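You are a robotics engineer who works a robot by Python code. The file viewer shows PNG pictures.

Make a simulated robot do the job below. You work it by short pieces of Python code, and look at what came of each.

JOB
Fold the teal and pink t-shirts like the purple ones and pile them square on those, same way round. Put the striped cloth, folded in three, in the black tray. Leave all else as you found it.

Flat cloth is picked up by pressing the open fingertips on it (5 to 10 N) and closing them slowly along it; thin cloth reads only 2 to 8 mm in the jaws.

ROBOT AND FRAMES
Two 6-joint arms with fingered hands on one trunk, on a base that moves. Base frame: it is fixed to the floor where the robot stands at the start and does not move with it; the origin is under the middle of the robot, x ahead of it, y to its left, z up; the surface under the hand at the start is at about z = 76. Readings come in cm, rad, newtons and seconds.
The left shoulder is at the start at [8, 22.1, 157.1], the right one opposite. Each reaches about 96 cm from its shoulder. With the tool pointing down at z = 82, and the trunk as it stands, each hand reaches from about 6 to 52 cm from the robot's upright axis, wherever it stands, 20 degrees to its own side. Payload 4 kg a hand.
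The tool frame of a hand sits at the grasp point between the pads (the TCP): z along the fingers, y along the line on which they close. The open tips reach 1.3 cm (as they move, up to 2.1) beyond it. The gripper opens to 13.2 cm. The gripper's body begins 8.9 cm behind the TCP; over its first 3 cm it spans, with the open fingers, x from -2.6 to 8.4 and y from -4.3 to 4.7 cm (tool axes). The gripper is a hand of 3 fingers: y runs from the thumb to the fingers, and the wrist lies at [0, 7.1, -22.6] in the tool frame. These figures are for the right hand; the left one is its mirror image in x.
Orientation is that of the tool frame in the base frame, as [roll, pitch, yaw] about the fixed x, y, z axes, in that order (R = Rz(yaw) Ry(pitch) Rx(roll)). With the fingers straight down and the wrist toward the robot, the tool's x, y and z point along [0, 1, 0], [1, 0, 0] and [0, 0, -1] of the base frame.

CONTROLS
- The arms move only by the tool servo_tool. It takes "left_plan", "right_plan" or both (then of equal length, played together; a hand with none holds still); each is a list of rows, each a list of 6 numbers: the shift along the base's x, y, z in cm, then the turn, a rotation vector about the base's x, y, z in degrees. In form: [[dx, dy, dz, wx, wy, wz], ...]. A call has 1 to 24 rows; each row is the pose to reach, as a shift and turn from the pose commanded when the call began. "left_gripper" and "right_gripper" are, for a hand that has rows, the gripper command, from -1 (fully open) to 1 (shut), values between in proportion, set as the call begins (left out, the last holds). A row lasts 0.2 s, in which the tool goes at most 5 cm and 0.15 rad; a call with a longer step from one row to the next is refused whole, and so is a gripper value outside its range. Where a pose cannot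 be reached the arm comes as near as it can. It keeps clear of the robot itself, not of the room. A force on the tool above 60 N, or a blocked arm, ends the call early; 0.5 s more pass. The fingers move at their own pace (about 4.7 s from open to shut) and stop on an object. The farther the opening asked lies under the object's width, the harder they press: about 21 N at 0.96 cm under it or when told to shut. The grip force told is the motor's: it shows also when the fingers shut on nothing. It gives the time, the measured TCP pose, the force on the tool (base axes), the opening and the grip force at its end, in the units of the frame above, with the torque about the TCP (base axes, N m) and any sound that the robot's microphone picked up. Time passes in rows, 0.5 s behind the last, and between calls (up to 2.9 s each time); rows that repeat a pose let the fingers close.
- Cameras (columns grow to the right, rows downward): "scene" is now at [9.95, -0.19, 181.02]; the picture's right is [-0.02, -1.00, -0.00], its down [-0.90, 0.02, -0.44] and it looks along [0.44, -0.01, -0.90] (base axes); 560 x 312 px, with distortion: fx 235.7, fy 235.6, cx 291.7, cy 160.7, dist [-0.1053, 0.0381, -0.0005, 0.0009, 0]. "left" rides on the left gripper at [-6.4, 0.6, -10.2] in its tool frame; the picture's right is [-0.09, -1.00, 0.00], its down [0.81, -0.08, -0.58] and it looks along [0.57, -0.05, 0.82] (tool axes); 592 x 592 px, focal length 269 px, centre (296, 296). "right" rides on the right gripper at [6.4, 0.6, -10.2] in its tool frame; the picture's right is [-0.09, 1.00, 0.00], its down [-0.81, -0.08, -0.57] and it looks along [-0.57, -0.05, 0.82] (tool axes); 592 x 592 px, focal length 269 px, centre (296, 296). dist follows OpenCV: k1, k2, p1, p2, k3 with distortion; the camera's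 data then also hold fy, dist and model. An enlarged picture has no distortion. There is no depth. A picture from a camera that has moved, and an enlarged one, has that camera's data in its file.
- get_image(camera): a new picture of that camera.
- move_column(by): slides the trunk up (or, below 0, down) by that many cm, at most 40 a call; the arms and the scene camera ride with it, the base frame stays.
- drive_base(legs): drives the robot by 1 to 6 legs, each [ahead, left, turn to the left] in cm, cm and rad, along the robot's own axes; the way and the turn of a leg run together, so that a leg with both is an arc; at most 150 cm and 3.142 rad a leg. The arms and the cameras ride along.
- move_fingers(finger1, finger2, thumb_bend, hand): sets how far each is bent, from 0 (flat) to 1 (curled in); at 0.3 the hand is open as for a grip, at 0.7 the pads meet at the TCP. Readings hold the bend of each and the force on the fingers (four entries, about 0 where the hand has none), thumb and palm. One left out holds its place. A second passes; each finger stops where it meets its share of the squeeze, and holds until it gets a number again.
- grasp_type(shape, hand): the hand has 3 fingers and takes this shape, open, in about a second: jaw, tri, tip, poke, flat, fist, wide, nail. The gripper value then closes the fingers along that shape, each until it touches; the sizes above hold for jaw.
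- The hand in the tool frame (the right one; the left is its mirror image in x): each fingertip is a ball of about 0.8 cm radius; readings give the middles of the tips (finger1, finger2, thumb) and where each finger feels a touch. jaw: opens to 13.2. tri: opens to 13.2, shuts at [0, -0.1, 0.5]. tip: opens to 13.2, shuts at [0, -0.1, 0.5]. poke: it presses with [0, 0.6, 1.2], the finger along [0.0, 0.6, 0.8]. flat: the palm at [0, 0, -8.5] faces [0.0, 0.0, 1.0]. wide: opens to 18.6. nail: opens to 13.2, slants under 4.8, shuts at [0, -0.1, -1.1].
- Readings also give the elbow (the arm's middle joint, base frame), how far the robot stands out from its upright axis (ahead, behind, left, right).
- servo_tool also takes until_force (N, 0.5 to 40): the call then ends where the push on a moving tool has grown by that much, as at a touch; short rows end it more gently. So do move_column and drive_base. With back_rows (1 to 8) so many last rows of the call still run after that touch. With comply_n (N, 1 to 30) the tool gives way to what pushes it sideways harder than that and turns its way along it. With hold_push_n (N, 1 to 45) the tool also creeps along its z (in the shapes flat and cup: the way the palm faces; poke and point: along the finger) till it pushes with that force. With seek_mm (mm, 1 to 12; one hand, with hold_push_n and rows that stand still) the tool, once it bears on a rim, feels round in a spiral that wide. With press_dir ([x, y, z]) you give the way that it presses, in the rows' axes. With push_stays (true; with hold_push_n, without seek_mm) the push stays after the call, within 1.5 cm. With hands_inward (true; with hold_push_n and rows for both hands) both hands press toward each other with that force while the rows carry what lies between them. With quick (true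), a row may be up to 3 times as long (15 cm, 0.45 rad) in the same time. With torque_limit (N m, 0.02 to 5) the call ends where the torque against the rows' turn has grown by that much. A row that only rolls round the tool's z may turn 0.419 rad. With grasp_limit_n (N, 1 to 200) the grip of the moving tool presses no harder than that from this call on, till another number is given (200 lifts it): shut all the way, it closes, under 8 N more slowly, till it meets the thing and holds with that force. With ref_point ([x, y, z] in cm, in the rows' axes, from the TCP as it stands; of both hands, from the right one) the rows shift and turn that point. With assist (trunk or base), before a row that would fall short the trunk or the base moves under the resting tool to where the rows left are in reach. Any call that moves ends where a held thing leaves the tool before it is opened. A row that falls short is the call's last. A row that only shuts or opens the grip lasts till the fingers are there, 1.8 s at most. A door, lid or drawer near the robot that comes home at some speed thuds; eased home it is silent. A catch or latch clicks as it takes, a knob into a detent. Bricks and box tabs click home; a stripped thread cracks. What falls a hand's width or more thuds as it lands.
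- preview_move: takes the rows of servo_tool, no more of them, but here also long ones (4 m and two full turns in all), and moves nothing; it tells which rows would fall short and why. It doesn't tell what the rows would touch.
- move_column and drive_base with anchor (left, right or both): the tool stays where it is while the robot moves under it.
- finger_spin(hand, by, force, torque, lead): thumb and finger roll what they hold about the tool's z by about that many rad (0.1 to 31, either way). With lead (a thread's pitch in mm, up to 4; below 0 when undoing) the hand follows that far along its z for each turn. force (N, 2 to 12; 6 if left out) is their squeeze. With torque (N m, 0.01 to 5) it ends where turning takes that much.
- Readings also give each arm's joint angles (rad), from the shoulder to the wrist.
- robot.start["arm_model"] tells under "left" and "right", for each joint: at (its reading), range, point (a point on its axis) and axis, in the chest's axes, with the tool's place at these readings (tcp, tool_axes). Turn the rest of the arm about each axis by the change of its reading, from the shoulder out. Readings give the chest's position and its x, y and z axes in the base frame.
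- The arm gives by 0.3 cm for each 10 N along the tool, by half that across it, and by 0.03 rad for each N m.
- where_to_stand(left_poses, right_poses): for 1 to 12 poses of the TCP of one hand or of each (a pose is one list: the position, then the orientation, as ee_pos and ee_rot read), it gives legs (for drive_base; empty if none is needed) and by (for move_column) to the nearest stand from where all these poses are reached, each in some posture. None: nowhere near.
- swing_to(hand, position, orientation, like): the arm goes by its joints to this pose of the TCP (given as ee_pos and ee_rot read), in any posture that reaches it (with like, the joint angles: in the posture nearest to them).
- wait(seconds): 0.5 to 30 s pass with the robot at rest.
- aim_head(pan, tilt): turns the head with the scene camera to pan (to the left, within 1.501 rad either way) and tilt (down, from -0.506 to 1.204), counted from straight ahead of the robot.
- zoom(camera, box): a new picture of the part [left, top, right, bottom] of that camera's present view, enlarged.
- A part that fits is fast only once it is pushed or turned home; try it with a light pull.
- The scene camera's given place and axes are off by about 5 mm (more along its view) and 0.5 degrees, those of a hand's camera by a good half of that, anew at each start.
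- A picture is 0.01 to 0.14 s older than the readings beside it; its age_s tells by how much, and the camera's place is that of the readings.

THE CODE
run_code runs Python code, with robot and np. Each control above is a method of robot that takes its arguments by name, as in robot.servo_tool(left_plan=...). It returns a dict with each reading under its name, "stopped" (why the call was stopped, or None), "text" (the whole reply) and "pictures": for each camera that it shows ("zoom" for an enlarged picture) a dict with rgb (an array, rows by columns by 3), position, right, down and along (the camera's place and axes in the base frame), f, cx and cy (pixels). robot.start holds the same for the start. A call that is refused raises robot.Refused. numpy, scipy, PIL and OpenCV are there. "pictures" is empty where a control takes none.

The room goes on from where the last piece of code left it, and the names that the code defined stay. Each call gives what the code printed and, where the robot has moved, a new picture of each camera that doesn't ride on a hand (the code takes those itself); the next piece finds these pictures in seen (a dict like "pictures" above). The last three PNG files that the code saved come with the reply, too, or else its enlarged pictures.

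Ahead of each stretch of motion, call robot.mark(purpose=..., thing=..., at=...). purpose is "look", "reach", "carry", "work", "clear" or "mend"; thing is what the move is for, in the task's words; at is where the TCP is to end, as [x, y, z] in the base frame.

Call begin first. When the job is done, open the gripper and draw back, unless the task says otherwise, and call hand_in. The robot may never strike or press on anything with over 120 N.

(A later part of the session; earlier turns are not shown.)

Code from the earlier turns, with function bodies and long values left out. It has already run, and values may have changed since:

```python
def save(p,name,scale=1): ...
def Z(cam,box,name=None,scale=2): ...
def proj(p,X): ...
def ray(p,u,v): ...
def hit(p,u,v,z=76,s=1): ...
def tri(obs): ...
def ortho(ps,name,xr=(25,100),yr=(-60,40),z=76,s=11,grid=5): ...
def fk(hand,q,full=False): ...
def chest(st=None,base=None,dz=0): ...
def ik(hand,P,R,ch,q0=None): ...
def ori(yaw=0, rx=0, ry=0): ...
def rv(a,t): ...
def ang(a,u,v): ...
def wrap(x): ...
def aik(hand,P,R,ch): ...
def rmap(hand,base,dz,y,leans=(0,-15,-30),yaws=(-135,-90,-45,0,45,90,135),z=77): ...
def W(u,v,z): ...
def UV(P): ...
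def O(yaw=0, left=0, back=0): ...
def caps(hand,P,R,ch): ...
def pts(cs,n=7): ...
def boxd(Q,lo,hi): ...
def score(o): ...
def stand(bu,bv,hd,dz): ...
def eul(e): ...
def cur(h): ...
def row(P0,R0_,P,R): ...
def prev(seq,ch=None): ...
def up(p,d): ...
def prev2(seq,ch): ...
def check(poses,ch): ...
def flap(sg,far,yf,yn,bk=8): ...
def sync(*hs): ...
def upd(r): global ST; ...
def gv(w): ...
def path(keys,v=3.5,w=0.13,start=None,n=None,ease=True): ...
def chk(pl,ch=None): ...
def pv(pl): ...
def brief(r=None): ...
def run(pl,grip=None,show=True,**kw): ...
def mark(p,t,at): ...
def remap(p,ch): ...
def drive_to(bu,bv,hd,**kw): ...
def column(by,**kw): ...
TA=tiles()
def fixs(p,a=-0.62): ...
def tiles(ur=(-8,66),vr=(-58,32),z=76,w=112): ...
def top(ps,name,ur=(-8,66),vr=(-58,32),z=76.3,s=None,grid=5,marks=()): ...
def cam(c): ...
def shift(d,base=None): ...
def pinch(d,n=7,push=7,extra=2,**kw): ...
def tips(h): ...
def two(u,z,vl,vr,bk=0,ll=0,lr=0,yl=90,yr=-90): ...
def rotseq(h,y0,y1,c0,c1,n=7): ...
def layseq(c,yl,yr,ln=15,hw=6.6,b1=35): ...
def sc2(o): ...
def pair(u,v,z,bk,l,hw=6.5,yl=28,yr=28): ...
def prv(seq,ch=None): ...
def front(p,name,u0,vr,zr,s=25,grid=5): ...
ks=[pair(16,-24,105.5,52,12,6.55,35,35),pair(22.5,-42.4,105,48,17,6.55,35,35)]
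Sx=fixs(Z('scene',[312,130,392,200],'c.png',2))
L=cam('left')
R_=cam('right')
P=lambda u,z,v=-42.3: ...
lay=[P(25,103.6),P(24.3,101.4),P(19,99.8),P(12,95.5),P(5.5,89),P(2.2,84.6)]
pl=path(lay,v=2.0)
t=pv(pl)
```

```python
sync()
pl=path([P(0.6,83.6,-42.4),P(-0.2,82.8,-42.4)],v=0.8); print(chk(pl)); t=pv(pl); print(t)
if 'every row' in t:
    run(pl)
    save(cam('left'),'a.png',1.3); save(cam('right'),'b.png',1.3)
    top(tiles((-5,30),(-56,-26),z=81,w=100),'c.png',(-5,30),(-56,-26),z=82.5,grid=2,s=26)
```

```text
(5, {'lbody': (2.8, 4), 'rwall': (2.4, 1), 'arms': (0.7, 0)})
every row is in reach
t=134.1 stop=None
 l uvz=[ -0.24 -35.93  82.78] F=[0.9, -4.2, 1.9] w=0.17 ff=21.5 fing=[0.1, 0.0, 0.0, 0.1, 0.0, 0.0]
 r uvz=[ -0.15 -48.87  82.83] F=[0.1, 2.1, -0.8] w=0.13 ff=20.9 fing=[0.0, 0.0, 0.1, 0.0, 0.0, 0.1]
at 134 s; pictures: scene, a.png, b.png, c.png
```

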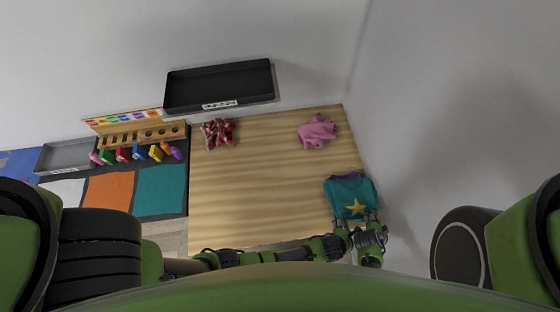

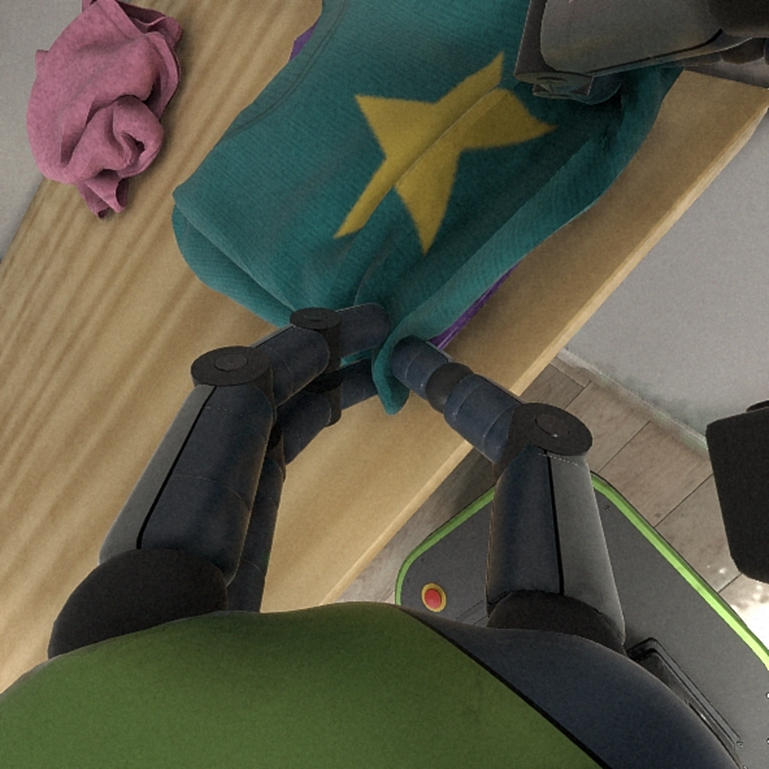

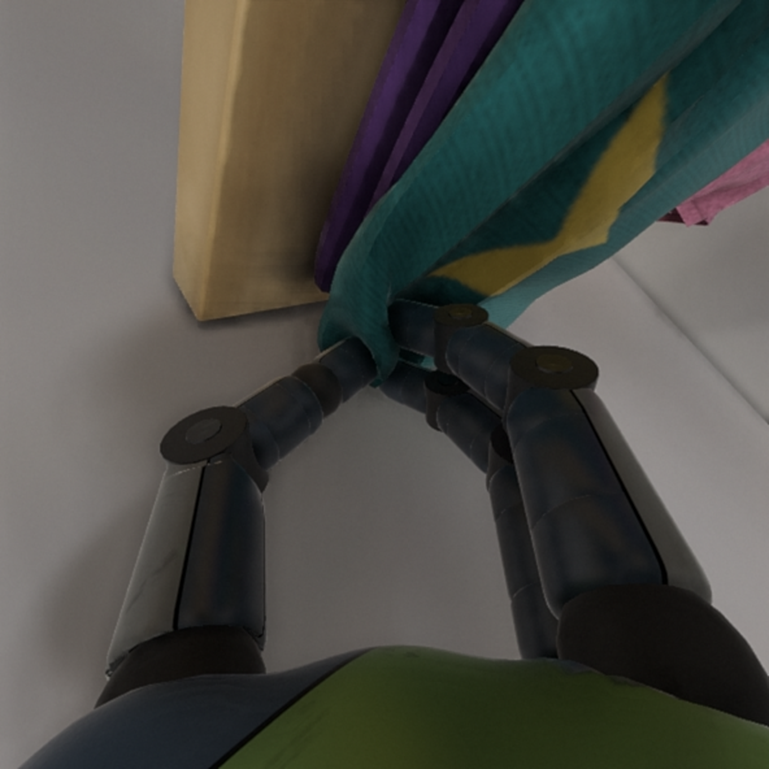

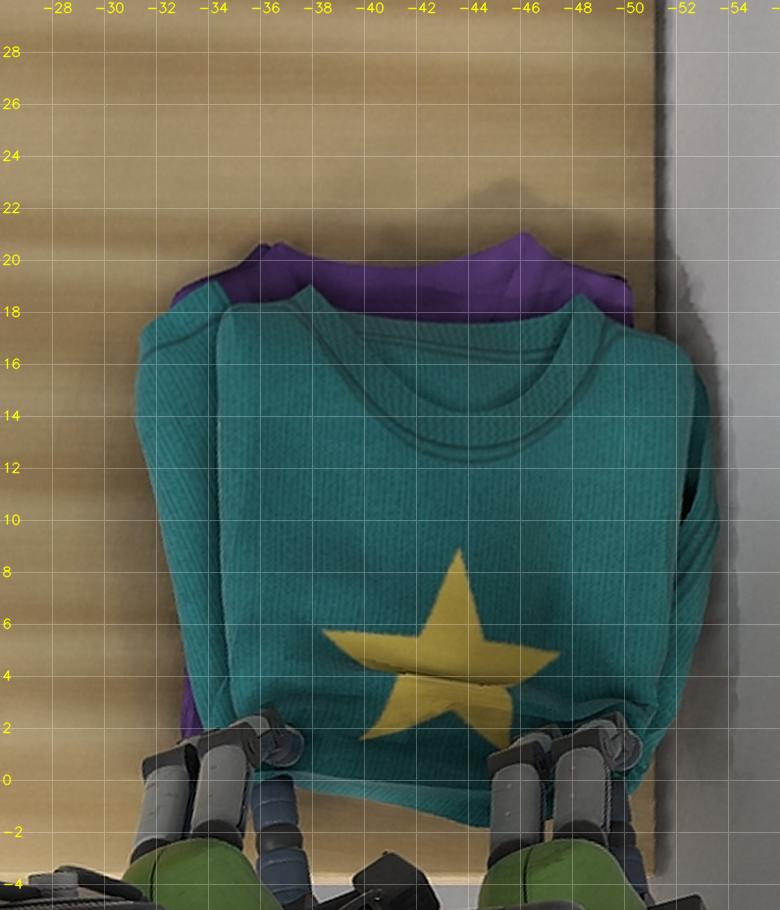

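```python
sync()
run(path([P(2.0,82.7,-42.2)],v=0.7),show=False)
mark('clear','teal t-shirt',W(-3,-42,88))
run(path([P(1.2,83.2,-42.1)],n=5,ease=False),grip={'left':2.6,'right':2.6},show=False)
pl=path([pair(-1,-41.5,85.5,46,17,6.7,35,35),pair(-1.5,-40,90,42,17,7,35,35)],v=1.8); print(chk(pl)); t=pv(pl); print(t)
if 'every row' in t: run(pl)
save(cam('left'),'a.png',1.3); save(cam('right'),'b.png',1.3)
top(tiles((-5,30),(-56,-26),z=81,w=100),'c.png',(-5,30),(-56,-26),z=82.5,grid=2,s=26)
```

```text
(6, {'lbody': (2.9, 1), 'rwall': (2.8, 0), 'arms': (0.8, 0)})
every row is in reach
t=139.6 stop=None
 l uvz=[ -1.39 -32.93  89.93] F=[-0.1, -1.7, 0.3] w=2.62 ff=0.1 fing=[0.0, 0.0, 0.0, 0.0, 0.0, 0.1]
 r uvz=[ -1.46 -46.98  89.98] F=[-0.7, 1.4, -2.6] w=2.67 ff=0.1 fing=[0.0, 0.0, 0.0, 0.0, 0.0, 0.1]
at 140 s; pictures: scene, a.png, b.png, c.png
```

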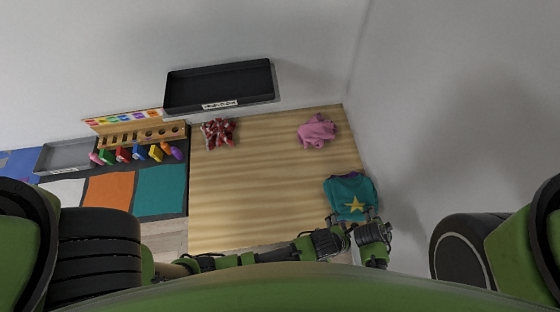

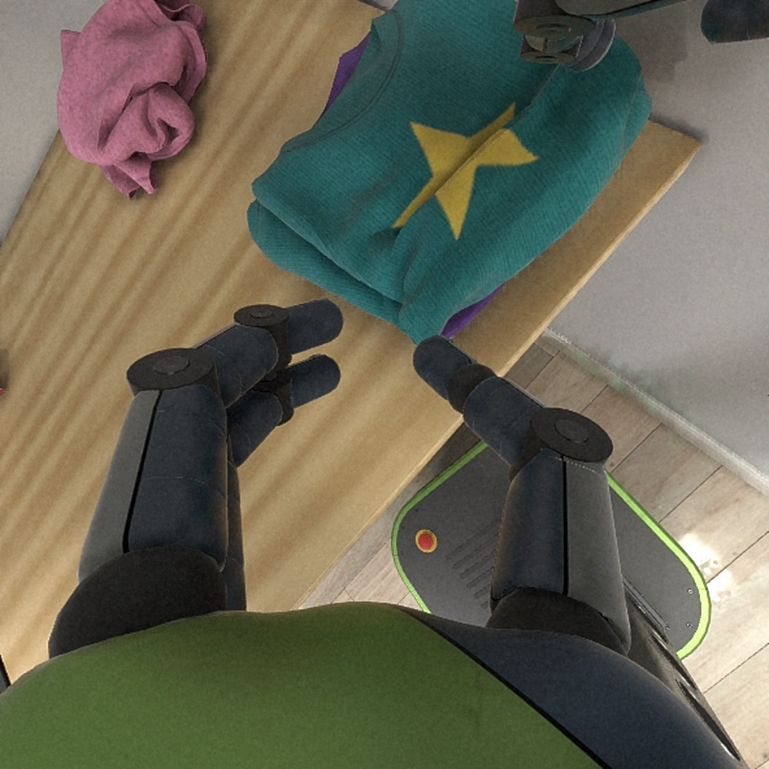

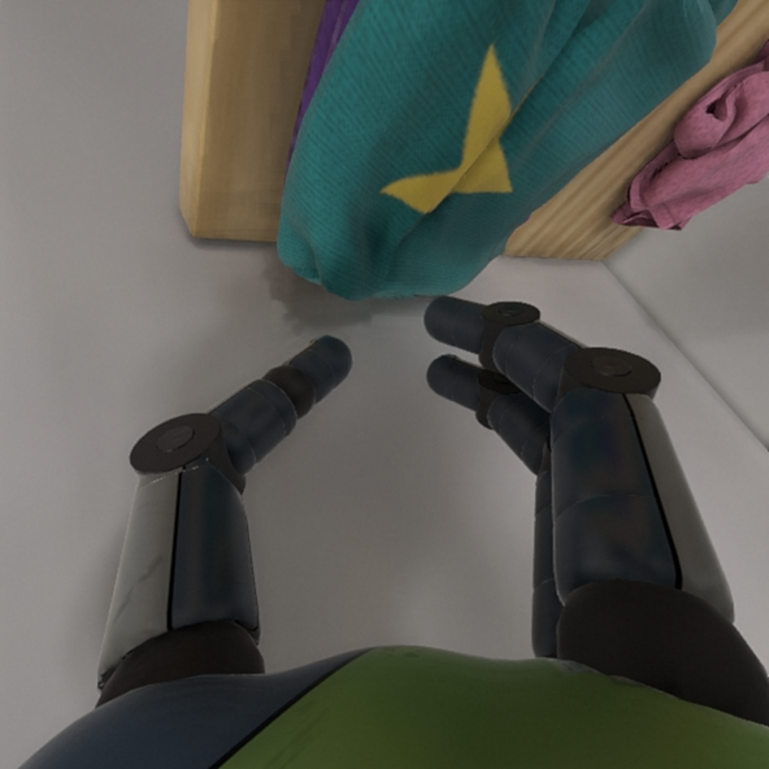

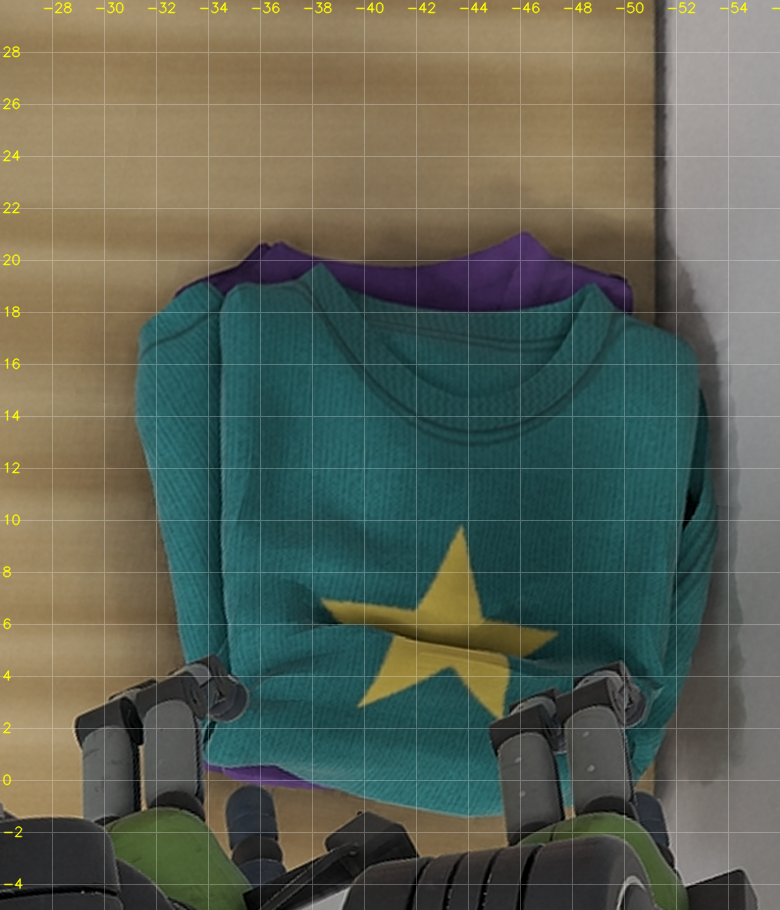

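```python
L=cam('left'); R_=cam('right'); S=fixs(cam('scene'))
def so(u,v,z):
    c=proj(S,W(u,v,z)); return (S,c[0],c[1])
for nm,lp,sp in [('star top',(410,122),(9.8,-43.7)),('star r',(515,103),(5.7,-47.4)),('star lr',(538,156),(2.3,-45.3)),('star ll',(457,238),(2.8,-39.8)),('star l',(393,228),(6.9,-38.3)),('l shoulder',(252,185),(19,-34.8)),('hem corner',(248,222),(17.3,-31.4))]:
    X,e=tri([(L,lp[0]/1.3,lp[1]/1.3),so(*sp,82.5)]); print(nm,UV(X),e)
Z('left',[170,0,540,290],'a.png',1.8); Z('scene',[312,162,392,230],'b.png',2)
```

```text
star top [  9.69 -43.59  82.86] [0.01, 0.01]
star r [  6.02 -47.98  81.  ] [0.06, 0.06]
star lr [  2.35 -45.45  82.12] [0.03, 0.03]
star ll [  2.7  -39.67  82.99] [0.0, 0.0]
star l [  7.07 -38.47  81.8 ] [0.01, 0.01]
l shoulder [ 19.4  -35.13  81.53] [0.11, 0.11]
hem corner [ 18.13 -32.31  80.89] [0.63, 0.63]
at 140 s; pictures: a.png, b.png
```

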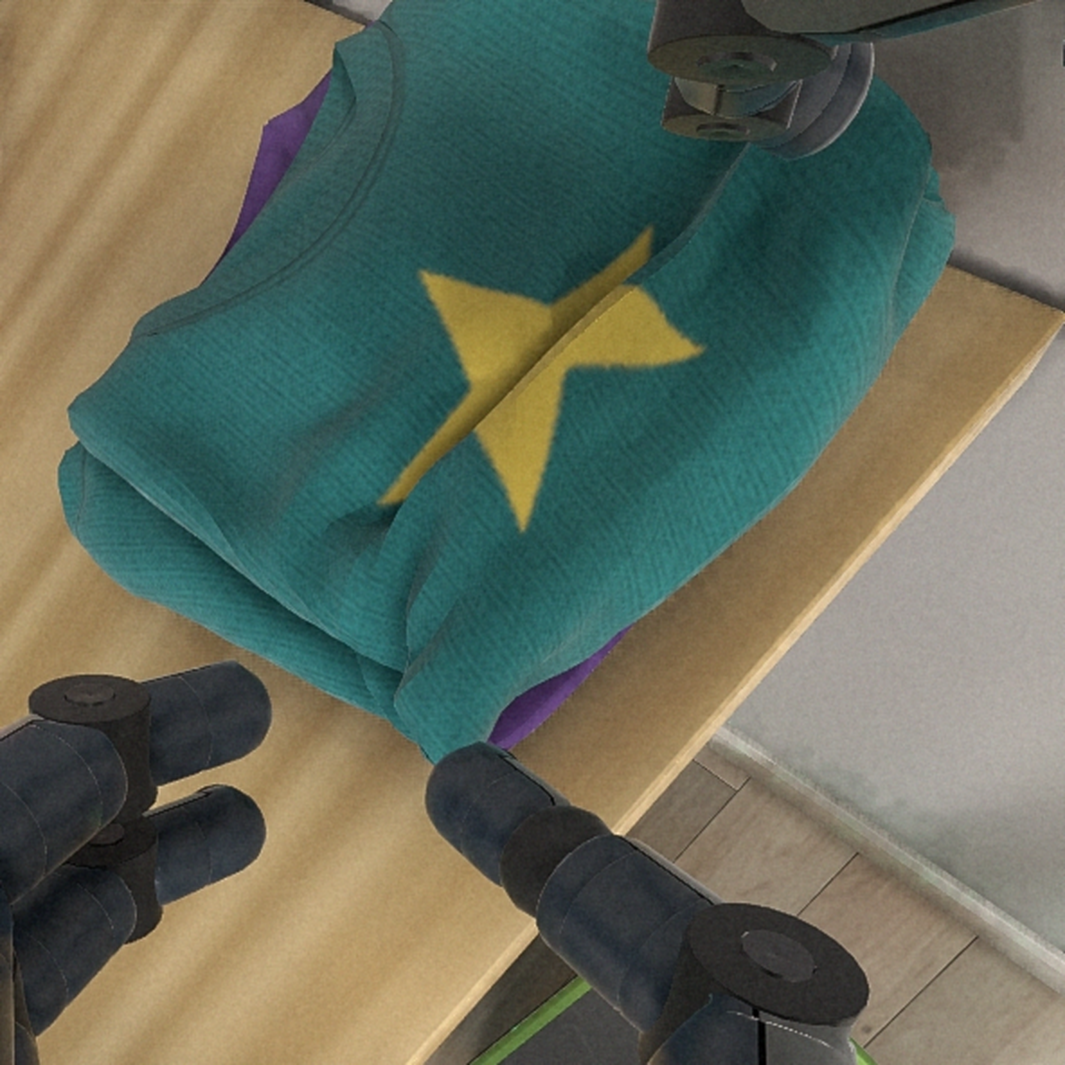

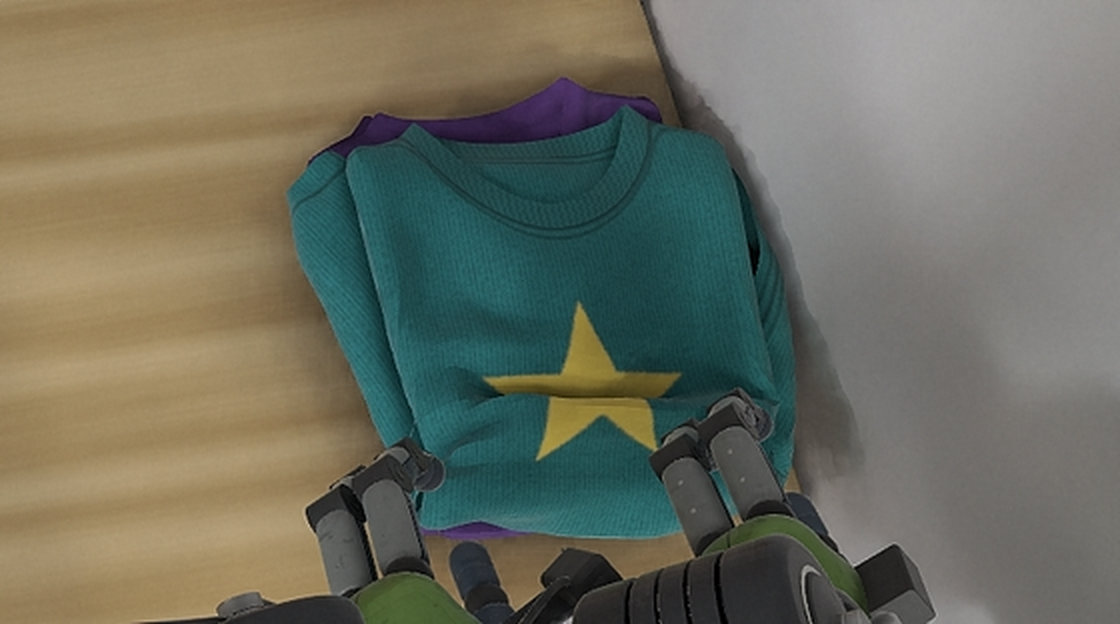

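```python
Z('scene',[290,108,345,152],'a.png',2)
Z('left',[20,0,180,160],'b.png',1.6)
top(TA[:1]+[fixs(p) for p in TA[1:]],'c.png',(34,64),(-52,-20),z=78,grid=2,s=30)
```

```text
at 140 s; pictures: a.png, b.png, c.png
```

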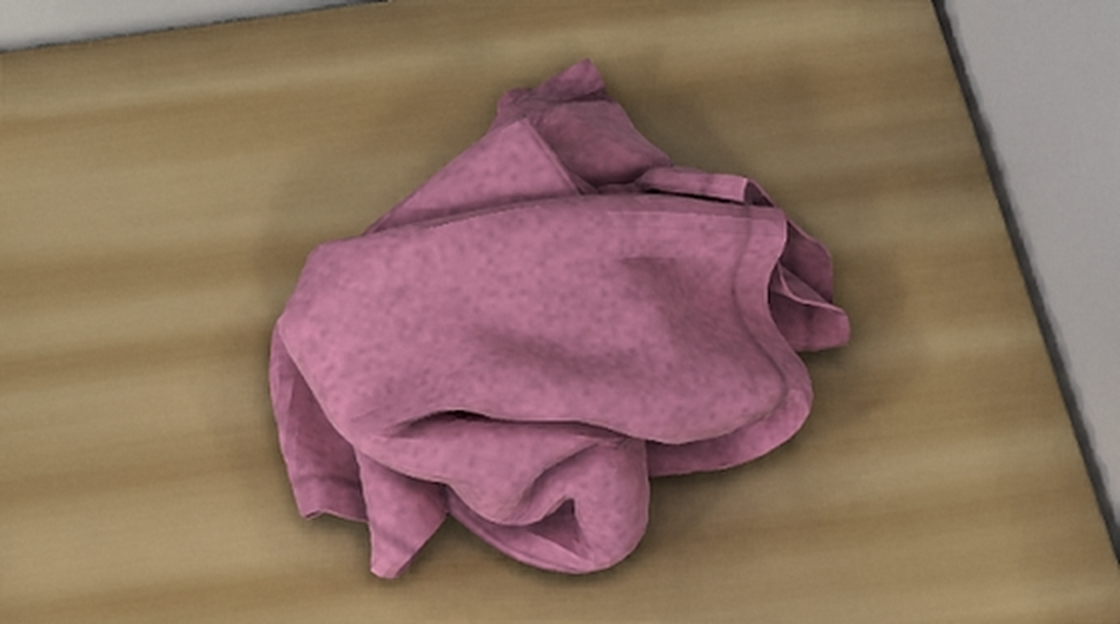

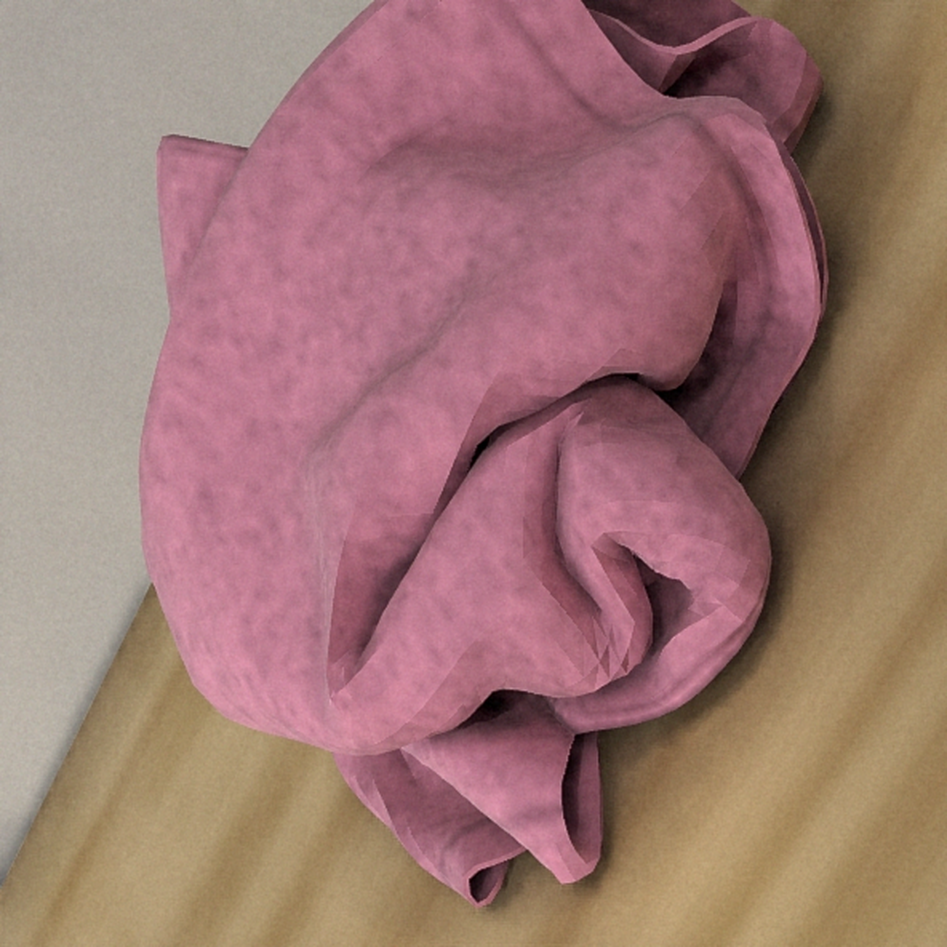

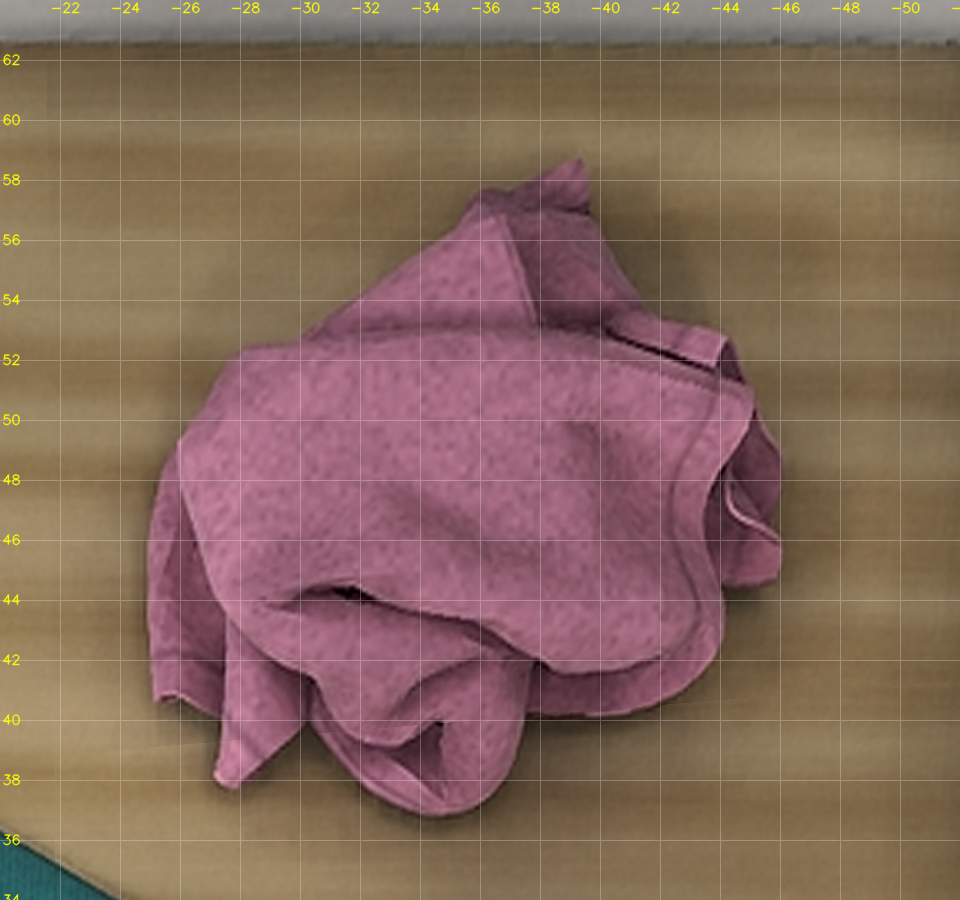

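```python
sync(); mark('work','teal t-shirt',W(15,-42.3,82))
ks=[{'left':(W(3,-22,93),O(45,10,38)),'right':(W(4,-45,91),O(55,14,30))},{'left':(W(12,-4,94),O(70,0,25)),'right':(W(13,-43.3,85.2),O(90,0,0))}]
pl=path(ks,v=3.5); print(chk(pl)); t=pv(pl); print(t)
if 'every row' in t:
    run(pl,grip={'right':8.5})
    top(cam('right'),'b.png',(-4,26),(-56,-28),z=82,marks=tips('right'),grid=2,s=30); print(tips('right'))
```

```text
(12, {'lbody': (4.0, 0), 'rwall': (4.6, 0), 'arms': (1.5, 0)})
every row is in reach
t=142.8 stop=None
 l uvz=[12.03 -3.95 94.05] F=[0.3, -1.1, -0.1] w=2.62 ff=0.0 fing=[0.0, 0.0, 0.0, 0.0, 0.0, 0.0]
 r uvz=[ 13.08 -43.25  85.18] F=[0.0, -0.4, 0.1] w=8.44 ff=0.1 fing=[0.0, 0.1, 0.0, 0.0, 0.0, 0.1]
[array([ 11.9 , -38.24,  84.58]), array([ 14.35, -38.23,  84.64]), array([ 13.06, -48.41,  84.75])]
at 143 s; pictures: scene, b.png
```

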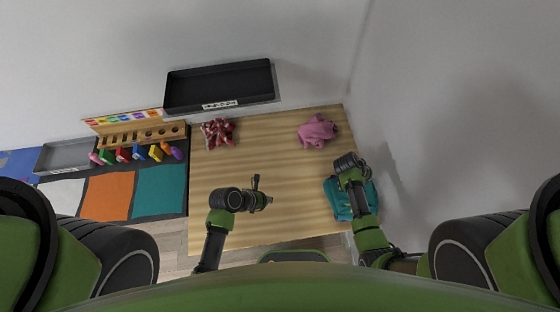

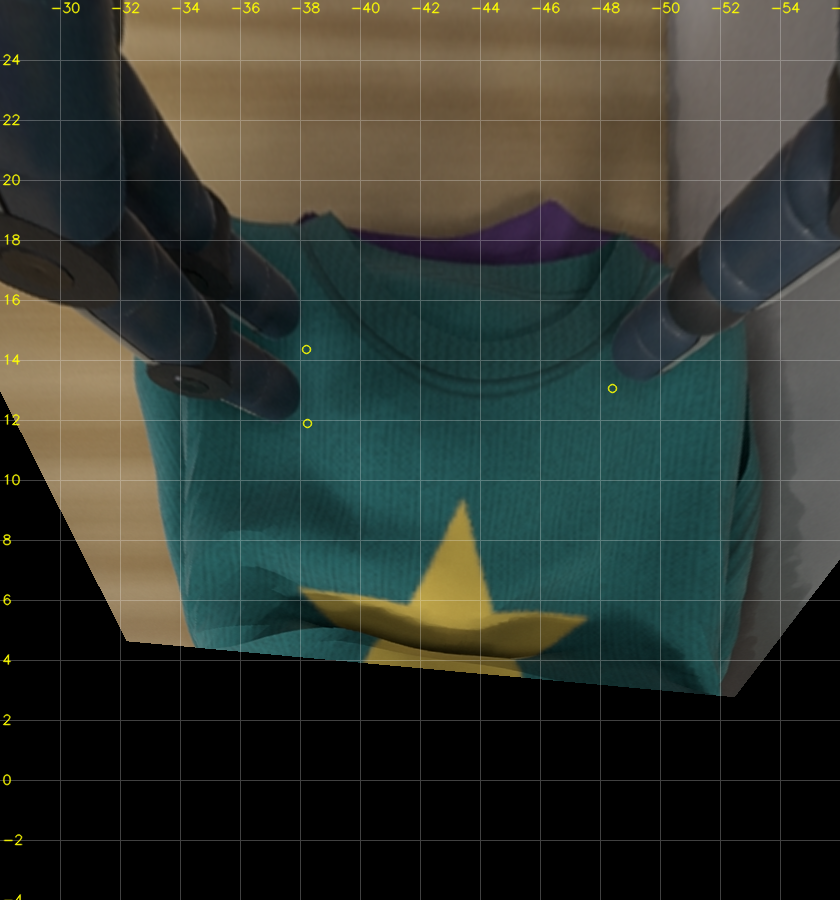

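```python
sync()
r=run(path([{'right':(W(13,-43.3,82.2),O(90))}],v=0.6,ease=False),until_force=3)
z0=UV(cur('right')[0])[2]
run(path([{'right':(W(15.4,-42.3,z0),O(93))}],v=0.6))
run(path([{'right':(W(15.4,-41,85.8),O(92,4))}],v=1.3) if False else path([{'right':(W(15.4,-42.3,85.5),O(93))}],v=1.3),show=False)
top(cam('right'),'b.png',(-4,26),(-56,-28),z=81.7,marks=tips('right'),grid=2,s=30)
save(cam('left'),'a.png',1.3)
top(tiles((-5,30),(-56,-26),z=81,w=100),'c.png',(-5,30),(-56,-26),z=81.7,grid=2,s=26)
```

```text
['time: 145.0', 'left_ee_pos: [49.49, -1.24, 93.99]', 'left_ee_rot: [2.984, 0.409, 2.654]']
t=145.0 stop=stopped in row 5 (right hand): the force on the tool changed by as much as was asked; the commanded pose now lies on the row's line, as far along as the tool got
 l uvz=[12.04 -3.96 93.99] F=[0.4, -1.0, -0.1] w=2.62 ff=0.1 fing=[0.1, 0.1, 0.0, 0.0, 0.1, 0.1]
 r uvz=[ 13.02 -43.34  82.45] F=[0.5, -0.5, 2.0] w=8.46 ff=0.2 fing=[0.0, 0.0, 0.1, 0.0, 0.1, 0.1]
t=146.7 stop=None
 l uvz=[12.03 -3.95 94.  ] F=[0.5, -1.0, -0.1] w=2.62 ff=0.0 fing=[0.0, 0.0, 0.1, 0.0, 0.0, 0.1]
 r uvz=[ 15.39 -42.31  82.42] F=[-0.9, -0.7, 1.0] w=8.50 ff=0.1 fing=[0.1, 0.1, 0.0, 0.1, 0.1, 0.0]
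at 149 s; pictures: scene, b.png, a.png, c.png
```

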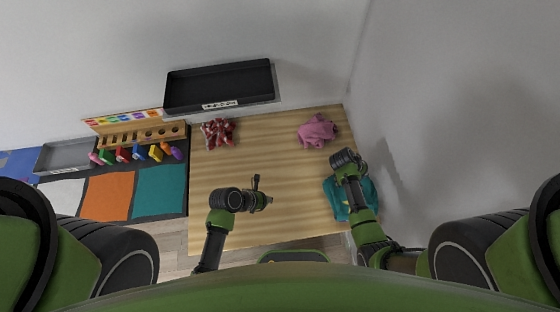

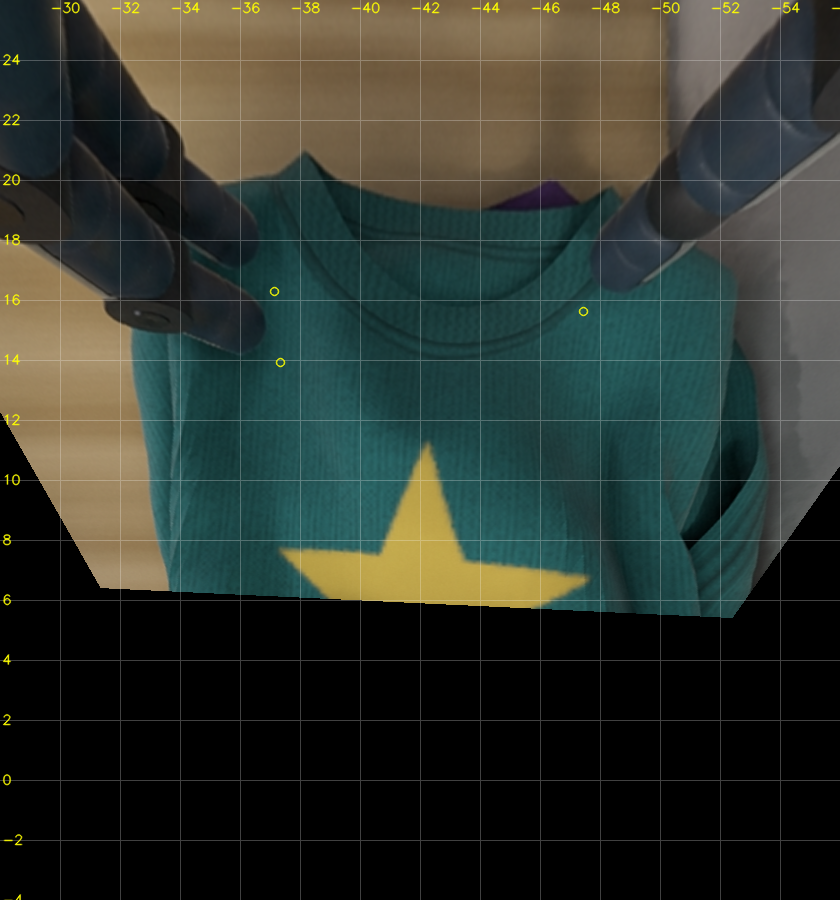

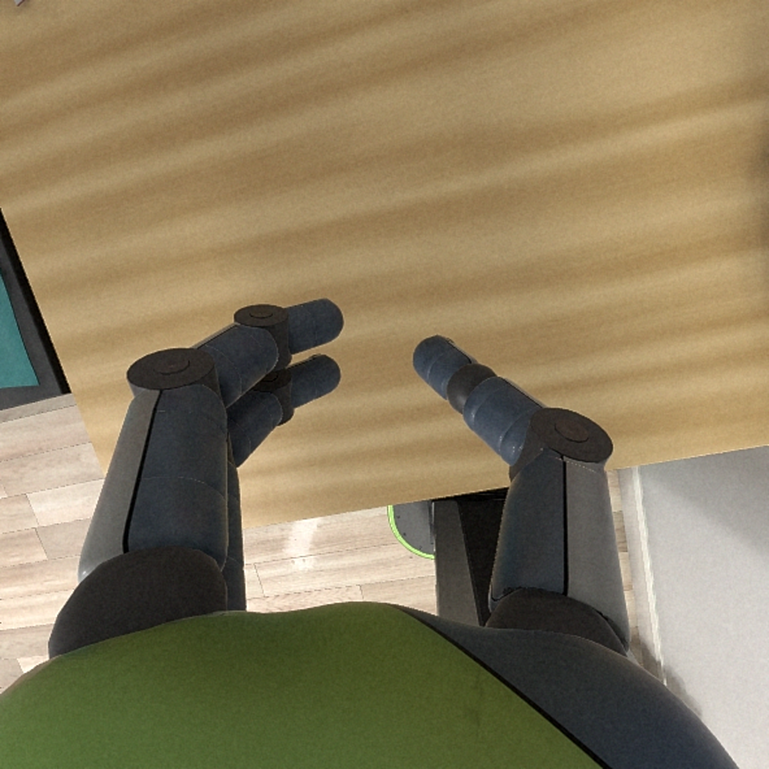

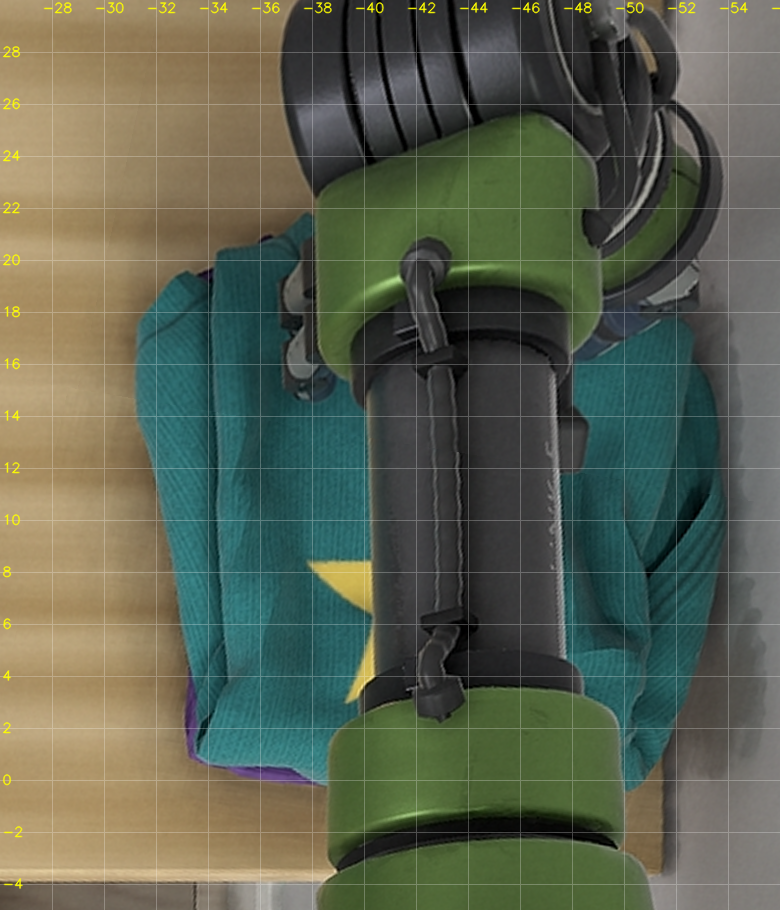

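```python
sync()
pl=path([{'right':(W(15.4,-36.5,86.2),O(90,14))},{'right':(W(15.3,-34.7,84.6),O(90,18))},{'right':(W(15.3,-34.7,82.4),O(90,18))}],v=1.8); print(chk(pl)); t=pv(pl); print(t)
if 'every row' in t:
    run(pl,show=False); print(tips('right'))
    run(path([{'right':(W(15.3,-36.9,82.1),O(90,18))}],n=7,ease=False),grip={'right':5.2}); print(tips('right'))
    top(cam('right'),'b.png',(-4,26),(-56,-28),z=81,marks=tips('right'),grid=2,s=30)
    save(cam('right'),'a.png',1.3)
```

```text
(7, {})
every row is in reach
[array([ 13.96, -30.16,  80.36]), array([ 16.31, -30.09,  80.29]), array([ 15.21, -39.78,  83.67])]
['time: 152.1', 'left_ee_pos: [49.51, -1.22, 93.99]', 'left_ee_rot: [2.984, 0.409, 2.654]']
t=152.1 stop=stopped in row 6 (right hand): the held thing left the tool; the commanded pose is now the measured one
 l uvz=[12.06 -3.94 93.99] F=[0.2, -1.0, 0.1] w=2.62 ff=0.1 fing=[0.0, 0.0, 0.0, 0.1, 0.0, 0.1]
 r uvz=[ 15.22 -36.4   82.14] F=[-0.1, 0.6, -0.7] w=5.44 ff=0.1 fing=[0.1, 0.0, 0.0, 0.0, 0.0, 0.0]
[array([ 13.99, -32.93,  80.42]), array([ 16.37, -33.02,  80.38]), array([ 15.28, -39.77,  82.74])]
at 152 s; pictures: scene, b.png, a.png
```

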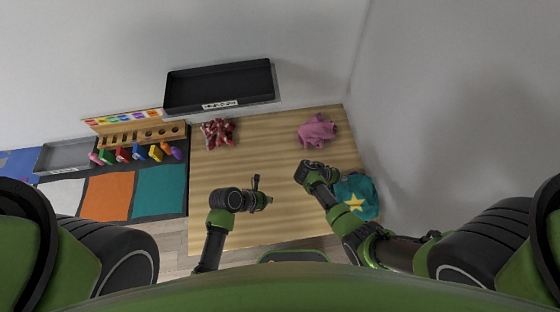

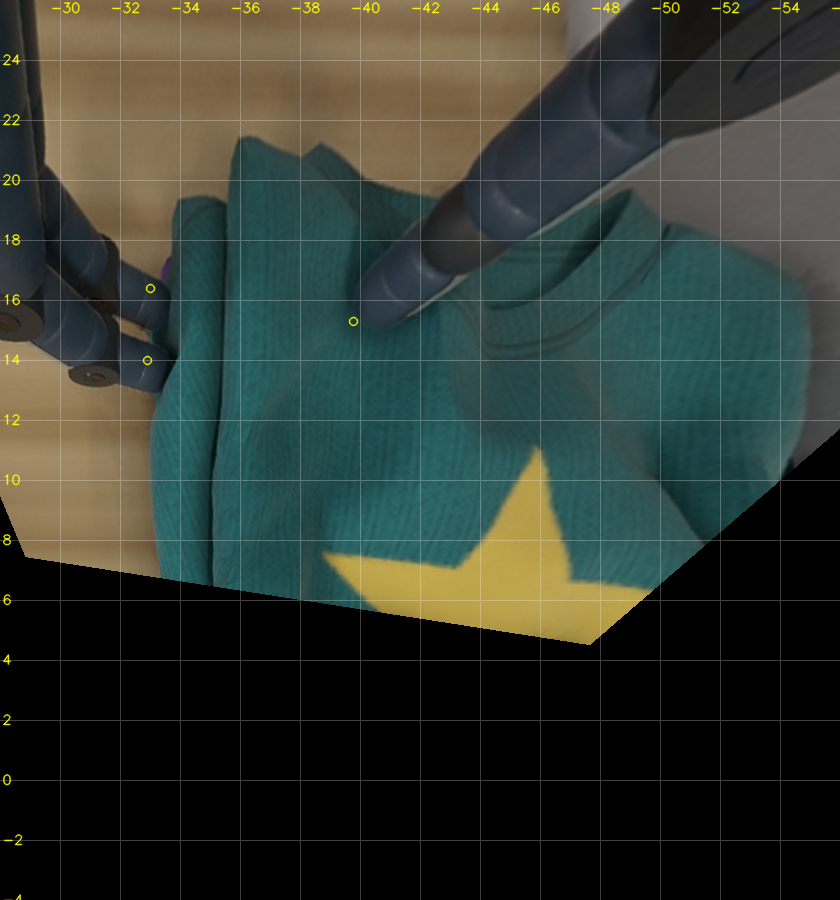

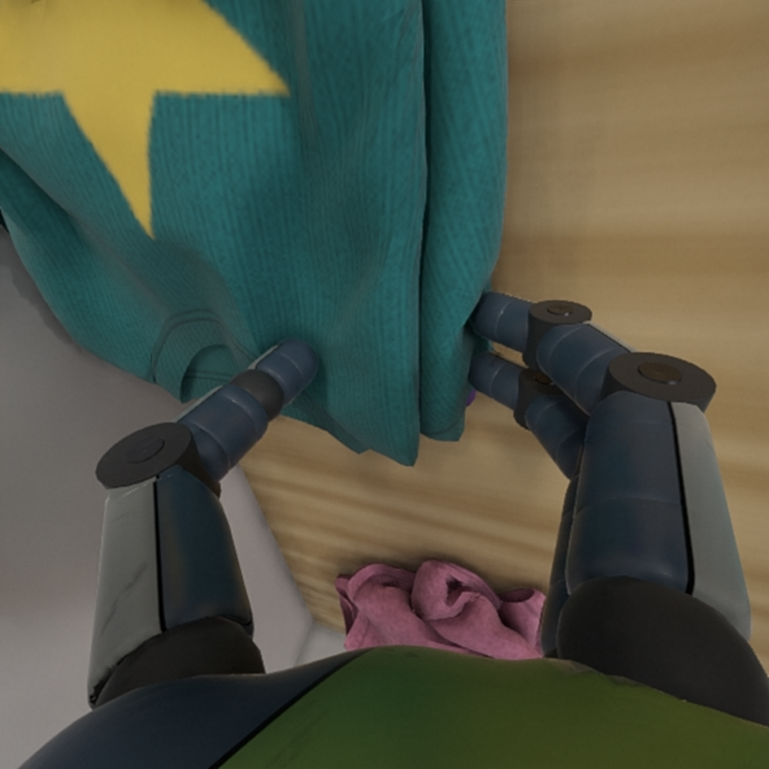

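```python
sync(); mark('clear','teal t-shirt',W(20,-24,92))
pl=path([{'right':(W(15.3,-35.6,85),O(90,18))},{'right':(W(20,-25,92),O(70,10,20)),'left':(W(12,6,94),O(70,0,25))}],v=2.5); print(chk(pl)); t=pv(pl); print(t)
if 'every row' in t: run(pl,grip={'right':5.4})
save(cam('right'),'a.png',1.3)
top(tiles((-5,30),(-56,-26),z=81,w=100),'c.png',(-5,30),(-56,-26),z=81.7,grid=2,s=26)
```

```text
(8, {'lbody': (4.7, 7), 'rj': (0.11, 6, 5)})
left hand would fall short: row 7, 8 (row 7: the arm would meet the robot's body; short by 0.3 cm and 0.0 rad; no clear posture reaches the last pose from here; it does with the base 7.1 cm ahead and 7.1 to the left; it does with the tool turned by [-0.209, 0.105, -0.105] rad about the base axes; with assist the robot looks for a place from which the rows are in reach)
at 152 s; pictures: scene, a.png, c.png
```

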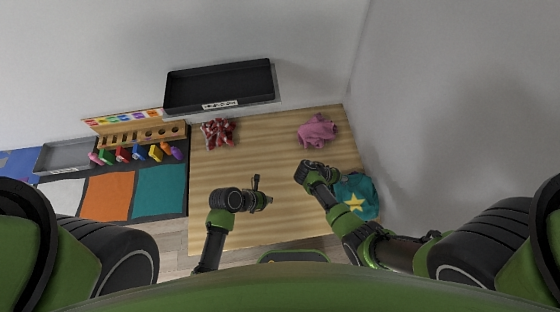

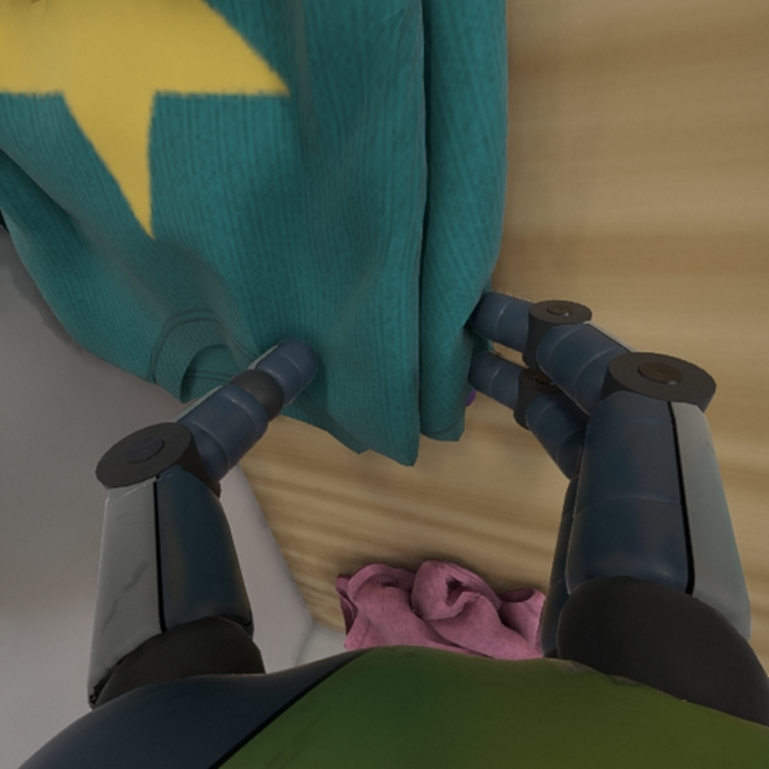

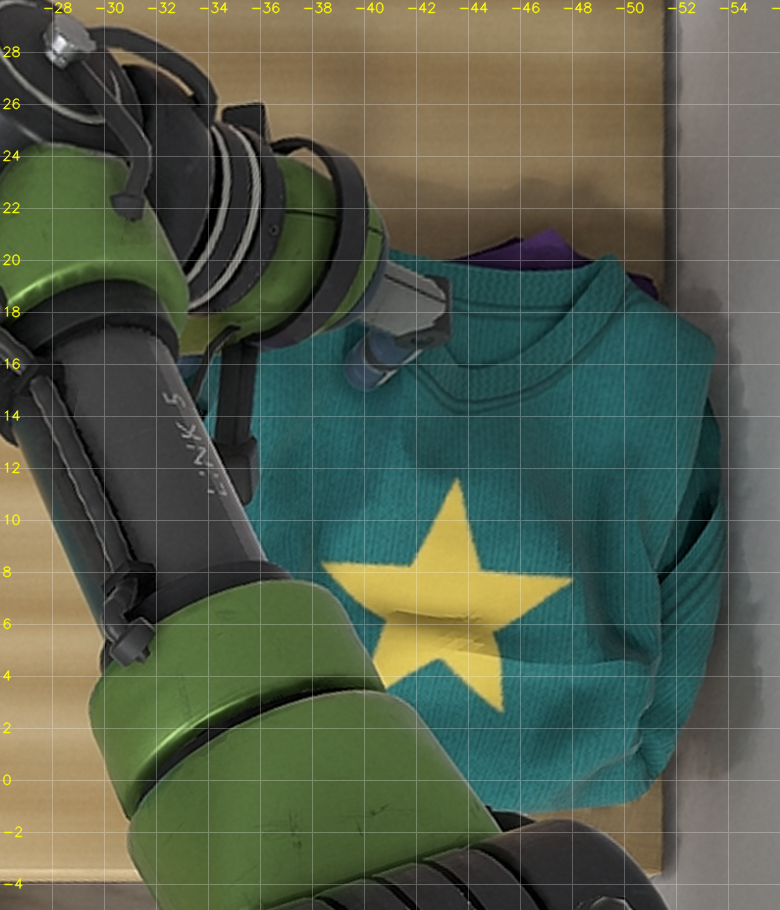

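```python
pl=path([{'right':(W(15.3,-35.6,85),O(90,18))},{'right':(W(24,-28,92),O(60,6,28))}],v=2.5); print(chk(pl)); t=pv(pl); print(t)
if 'every row' in t: run(pl)
save(cam('right'),'a.png',1.3)
top(tiles((-5,30),(-56,-26),z=81,w=100),'c.png',(-5,30),(-56,-26),z=81.7,grid=2,s=26)
```

```text
(9, {'rj': (0.21, 5, 5)})
every row is in reach
t=154.6 stop=None
 l uvz=[12.05 -3.92 93.99] F=[0.5, -1.0, -0.1] w=2.62 ff=0.0 fing=[0.0, 0.0, 0.0, 0.1, 0.1, 0.0]
 r uvz=[ 23.99 -28.    92.02] F=[-0.5, 1.1, -1.9] w=5.23 ff=0.0 fing=[0.0, 0.1, 0.0, 0.0, 0.0, 0.0]
at 155 s; pictures: scene, a.png, c.png
```

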